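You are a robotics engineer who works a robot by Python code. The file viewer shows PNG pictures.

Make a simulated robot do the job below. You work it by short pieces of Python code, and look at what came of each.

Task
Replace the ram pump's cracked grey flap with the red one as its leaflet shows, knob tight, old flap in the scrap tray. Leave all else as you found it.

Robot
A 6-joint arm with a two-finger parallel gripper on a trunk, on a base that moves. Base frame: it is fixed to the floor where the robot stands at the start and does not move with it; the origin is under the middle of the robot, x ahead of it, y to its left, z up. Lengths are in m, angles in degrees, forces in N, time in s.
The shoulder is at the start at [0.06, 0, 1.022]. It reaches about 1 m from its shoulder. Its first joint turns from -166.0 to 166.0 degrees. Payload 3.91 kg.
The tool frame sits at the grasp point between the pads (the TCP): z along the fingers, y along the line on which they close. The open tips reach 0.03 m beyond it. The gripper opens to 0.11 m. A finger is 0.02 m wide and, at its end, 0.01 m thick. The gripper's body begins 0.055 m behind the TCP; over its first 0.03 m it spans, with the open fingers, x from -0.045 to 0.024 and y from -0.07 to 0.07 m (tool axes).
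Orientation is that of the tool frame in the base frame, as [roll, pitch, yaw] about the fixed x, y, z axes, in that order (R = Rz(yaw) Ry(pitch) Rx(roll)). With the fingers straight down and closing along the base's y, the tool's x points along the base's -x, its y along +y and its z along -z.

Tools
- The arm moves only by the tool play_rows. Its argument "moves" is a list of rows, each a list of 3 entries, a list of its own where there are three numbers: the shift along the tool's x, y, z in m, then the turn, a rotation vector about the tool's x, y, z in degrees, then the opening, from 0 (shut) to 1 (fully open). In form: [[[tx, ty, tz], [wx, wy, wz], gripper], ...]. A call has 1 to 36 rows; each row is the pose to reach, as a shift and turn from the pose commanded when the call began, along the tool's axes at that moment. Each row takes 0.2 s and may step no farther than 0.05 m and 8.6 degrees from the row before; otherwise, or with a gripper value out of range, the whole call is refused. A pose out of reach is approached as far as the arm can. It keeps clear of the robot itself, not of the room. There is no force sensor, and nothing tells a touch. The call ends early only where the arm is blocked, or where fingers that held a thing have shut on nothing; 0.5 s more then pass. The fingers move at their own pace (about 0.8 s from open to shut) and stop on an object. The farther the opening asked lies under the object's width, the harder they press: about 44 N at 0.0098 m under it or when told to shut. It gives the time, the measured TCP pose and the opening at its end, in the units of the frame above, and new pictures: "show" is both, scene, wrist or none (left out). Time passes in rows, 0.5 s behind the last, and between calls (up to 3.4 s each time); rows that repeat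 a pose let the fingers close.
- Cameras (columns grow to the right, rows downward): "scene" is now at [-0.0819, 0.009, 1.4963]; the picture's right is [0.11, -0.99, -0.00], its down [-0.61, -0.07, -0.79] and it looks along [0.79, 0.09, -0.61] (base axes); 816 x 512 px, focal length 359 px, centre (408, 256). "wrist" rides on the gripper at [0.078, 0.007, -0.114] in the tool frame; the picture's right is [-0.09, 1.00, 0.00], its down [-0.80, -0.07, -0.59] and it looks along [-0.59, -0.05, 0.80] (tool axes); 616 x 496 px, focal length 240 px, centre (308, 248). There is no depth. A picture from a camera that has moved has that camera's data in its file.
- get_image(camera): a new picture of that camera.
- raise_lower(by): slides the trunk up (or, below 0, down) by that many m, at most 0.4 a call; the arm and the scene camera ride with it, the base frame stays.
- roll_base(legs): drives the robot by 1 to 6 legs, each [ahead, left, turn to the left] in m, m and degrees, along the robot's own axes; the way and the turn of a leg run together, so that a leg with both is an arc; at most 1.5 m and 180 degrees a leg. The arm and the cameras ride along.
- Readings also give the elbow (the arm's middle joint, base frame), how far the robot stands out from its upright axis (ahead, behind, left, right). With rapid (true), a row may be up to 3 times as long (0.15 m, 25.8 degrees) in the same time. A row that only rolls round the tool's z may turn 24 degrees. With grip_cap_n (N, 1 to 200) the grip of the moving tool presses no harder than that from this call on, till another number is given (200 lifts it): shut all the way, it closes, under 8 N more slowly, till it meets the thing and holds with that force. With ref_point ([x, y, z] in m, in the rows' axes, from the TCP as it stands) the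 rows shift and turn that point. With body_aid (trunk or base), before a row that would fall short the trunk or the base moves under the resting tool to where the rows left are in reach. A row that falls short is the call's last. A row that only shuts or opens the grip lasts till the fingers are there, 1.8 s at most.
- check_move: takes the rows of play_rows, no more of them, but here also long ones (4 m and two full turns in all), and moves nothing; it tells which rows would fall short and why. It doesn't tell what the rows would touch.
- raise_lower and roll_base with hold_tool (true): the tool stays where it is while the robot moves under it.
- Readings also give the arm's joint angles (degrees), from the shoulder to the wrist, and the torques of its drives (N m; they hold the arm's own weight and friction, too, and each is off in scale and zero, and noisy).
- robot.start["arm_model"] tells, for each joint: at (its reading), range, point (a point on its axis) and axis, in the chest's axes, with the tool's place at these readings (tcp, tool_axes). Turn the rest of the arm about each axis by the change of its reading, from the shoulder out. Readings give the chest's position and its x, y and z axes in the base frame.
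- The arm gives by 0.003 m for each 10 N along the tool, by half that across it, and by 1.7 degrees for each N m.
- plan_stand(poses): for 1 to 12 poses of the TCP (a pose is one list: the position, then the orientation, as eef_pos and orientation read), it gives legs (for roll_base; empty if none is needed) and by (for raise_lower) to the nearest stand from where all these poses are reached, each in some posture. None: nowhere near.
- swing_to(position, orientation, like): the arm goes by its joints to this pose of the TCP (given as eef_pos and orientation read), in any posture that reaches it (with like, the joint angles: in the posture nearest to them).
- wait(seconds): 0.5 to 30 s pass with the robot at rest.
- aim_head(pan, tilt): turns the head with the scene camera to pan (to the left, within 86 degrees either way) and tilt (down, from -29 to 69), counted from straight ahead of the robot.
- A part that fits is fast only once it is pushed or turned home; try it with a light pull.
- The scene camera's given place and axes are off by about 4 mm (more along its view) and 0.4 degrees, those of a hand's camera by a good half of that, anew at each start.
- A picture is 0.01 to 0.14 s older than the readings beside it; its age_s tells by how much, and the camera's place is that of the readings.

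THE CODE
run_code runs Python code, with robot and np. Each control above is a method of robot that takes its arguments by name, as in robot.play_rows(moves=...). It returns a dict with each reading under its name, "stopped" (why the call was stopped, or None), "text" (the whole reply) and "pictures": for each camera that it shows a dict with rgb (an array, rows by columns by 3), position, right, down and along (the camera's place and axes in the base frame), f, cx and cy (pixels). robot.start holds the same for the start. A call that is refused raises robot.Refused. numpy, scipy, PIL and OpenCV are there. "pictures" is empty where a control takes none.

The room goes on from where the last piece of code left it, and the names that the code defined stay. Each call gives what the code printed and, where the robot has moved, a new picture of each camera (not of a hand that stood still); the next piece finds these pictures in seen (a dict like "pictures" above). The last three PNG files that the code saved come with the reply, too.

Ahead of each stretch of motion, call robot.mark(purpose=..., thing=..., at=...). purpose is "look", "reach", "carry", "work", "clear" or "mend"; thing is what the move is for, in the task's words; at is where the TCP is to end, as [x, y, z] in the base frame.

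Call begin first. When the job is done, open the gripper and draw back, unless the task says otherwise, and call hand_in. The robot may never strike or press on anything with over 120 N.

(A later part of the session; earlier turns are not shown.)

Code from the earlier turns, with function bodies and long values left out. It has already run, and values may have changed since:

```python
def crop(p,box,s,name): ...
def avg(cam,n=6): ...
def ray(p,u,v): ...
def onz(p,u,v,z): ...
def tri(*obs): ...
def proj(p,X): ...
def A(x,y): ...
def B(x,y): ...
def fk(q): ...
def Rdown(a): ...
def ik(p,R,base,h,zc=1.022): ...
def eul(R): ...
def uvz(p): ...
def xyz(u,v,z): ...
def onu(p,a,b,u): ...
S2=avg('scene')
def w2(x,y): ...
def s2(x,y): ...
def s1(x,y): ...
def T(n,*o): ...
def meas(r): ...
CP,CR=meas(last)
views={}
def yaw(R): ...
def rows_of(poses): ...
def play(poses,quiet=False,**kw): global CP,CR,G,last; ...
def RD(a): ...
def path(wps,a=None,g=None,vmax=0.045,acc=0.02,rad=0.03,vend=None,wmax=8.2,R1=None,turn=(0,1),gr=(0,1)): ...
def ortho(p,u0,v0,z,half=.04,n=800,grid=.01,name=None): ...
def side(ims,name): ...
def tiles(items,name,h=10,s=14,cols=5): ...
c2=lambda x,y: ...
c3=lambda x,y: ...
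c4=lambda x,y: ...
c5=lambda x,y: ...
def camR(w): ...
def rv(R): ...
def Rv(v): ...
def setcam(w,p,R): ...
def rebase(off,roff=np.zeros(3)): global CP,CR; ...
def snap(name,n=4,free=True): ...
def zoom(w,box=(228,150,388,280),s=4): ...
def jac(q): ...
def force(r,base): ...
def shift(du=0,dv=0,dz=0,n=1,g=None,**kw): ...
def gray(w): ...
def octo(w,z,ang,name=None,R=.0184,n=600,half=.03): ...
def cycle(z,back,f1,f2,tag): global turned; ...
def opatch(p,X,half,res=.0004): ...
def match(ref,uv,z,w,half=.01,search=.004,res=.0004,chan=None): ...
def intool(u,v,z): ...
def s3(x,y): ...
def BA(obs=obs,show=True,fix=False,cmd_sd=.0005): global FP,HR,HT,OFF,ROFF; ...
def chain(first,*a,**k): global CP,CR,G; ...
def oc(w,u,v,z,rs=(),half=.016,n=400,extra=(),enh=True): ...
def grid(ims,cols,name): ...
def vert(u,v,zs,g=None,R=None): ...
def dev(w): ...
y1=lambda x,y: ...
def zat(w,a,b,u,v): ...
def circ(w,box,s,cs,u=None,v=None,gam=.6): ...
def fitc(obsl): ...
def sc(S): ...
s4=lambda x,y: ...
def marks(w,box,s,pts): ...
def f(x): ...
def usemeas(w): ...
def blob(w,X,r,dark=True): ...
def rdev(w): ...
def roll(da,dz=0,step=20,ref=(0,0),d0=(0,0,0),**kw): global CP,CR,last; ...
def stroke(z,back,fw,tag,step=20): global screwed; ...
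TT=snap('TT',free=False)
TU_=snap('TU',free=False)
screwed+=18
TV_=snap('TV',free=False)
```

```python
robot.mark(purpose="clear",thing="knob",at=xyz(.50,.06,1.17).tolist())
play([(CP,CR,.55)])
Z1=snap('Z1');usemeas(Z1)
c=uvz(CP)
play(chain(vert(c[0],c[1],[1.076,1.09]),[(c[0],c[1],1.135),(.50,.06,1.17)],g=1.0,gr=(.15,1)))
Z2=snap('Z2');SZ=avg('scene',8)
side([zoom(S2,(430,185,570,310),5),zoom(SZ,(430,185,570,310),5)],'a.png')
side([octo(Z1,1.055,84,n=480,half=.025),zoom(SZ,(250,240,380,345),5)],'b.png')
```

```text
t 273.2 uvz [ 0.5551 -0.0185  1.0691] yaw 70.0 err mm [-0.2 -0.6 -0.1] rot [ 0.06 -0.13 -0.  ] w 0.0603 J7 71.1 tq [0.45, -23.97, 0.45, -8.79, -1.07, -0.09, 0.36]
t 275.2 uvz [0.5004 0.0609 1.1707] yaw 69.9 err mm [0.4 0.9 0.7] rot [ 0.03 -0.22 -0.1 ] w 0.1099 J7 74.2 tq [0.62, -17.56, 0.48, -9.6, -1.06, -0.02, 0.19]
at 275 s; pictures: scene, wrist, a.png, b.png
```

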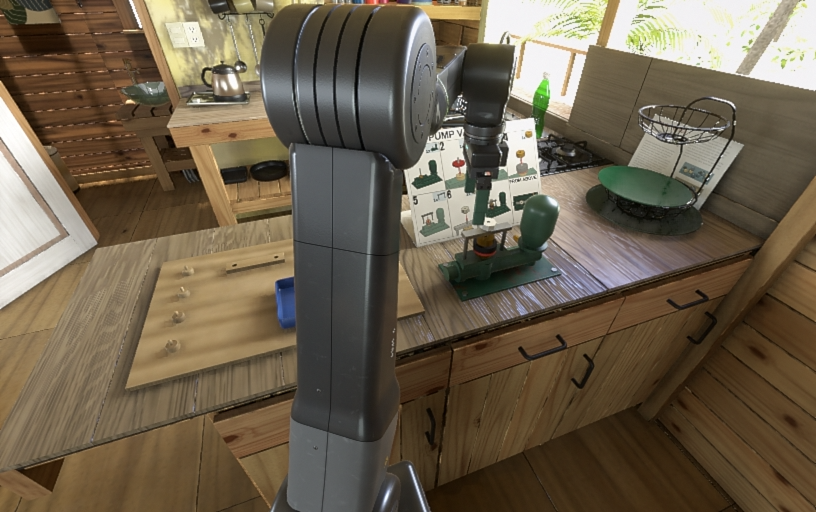

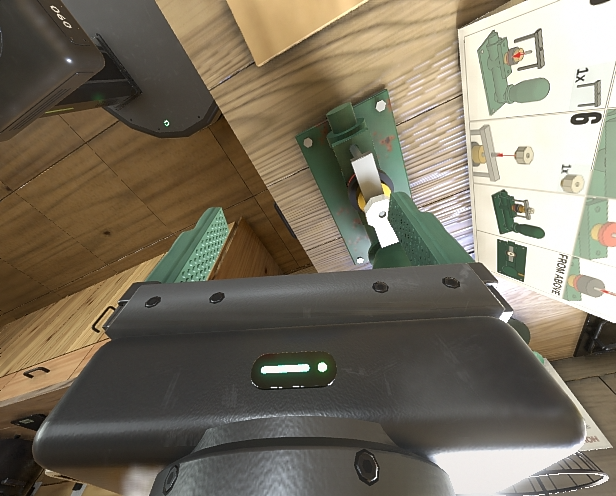

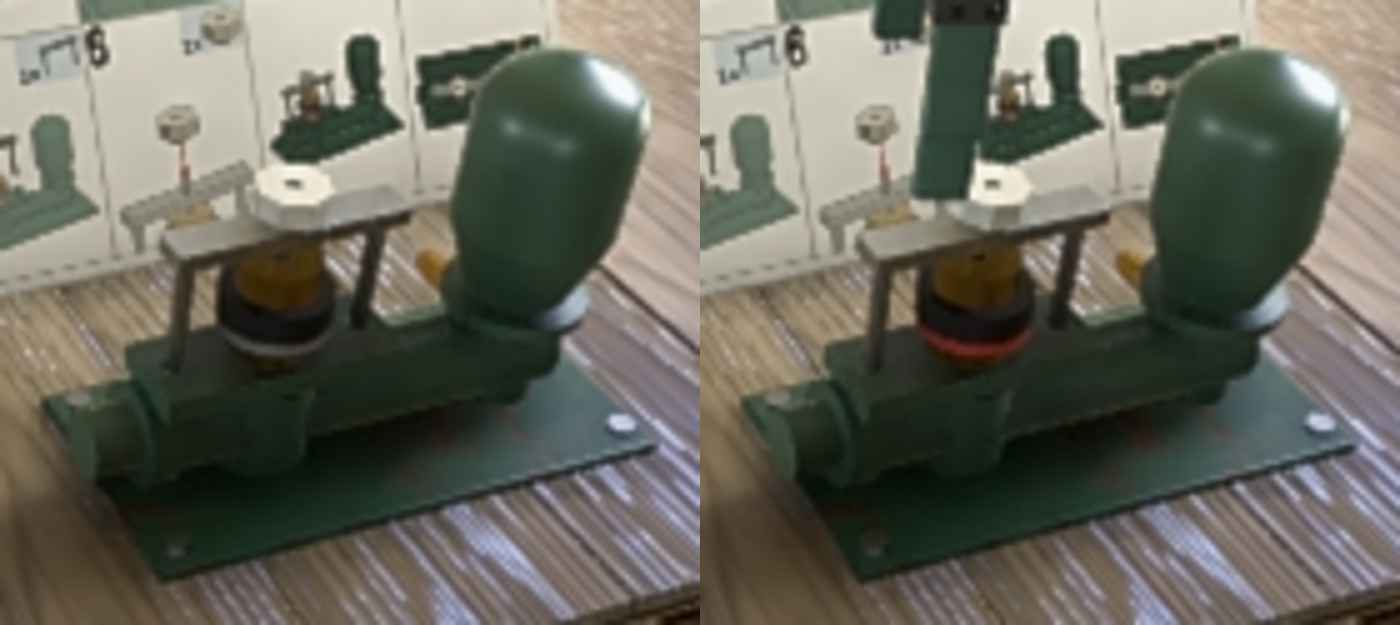

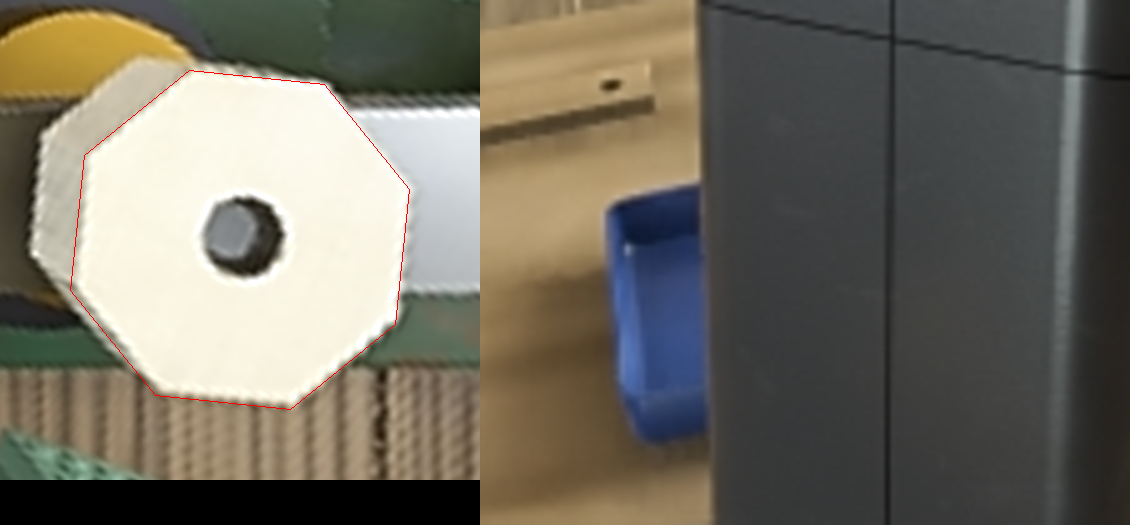

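Request:
hand_in()

```text
Handed in.
```

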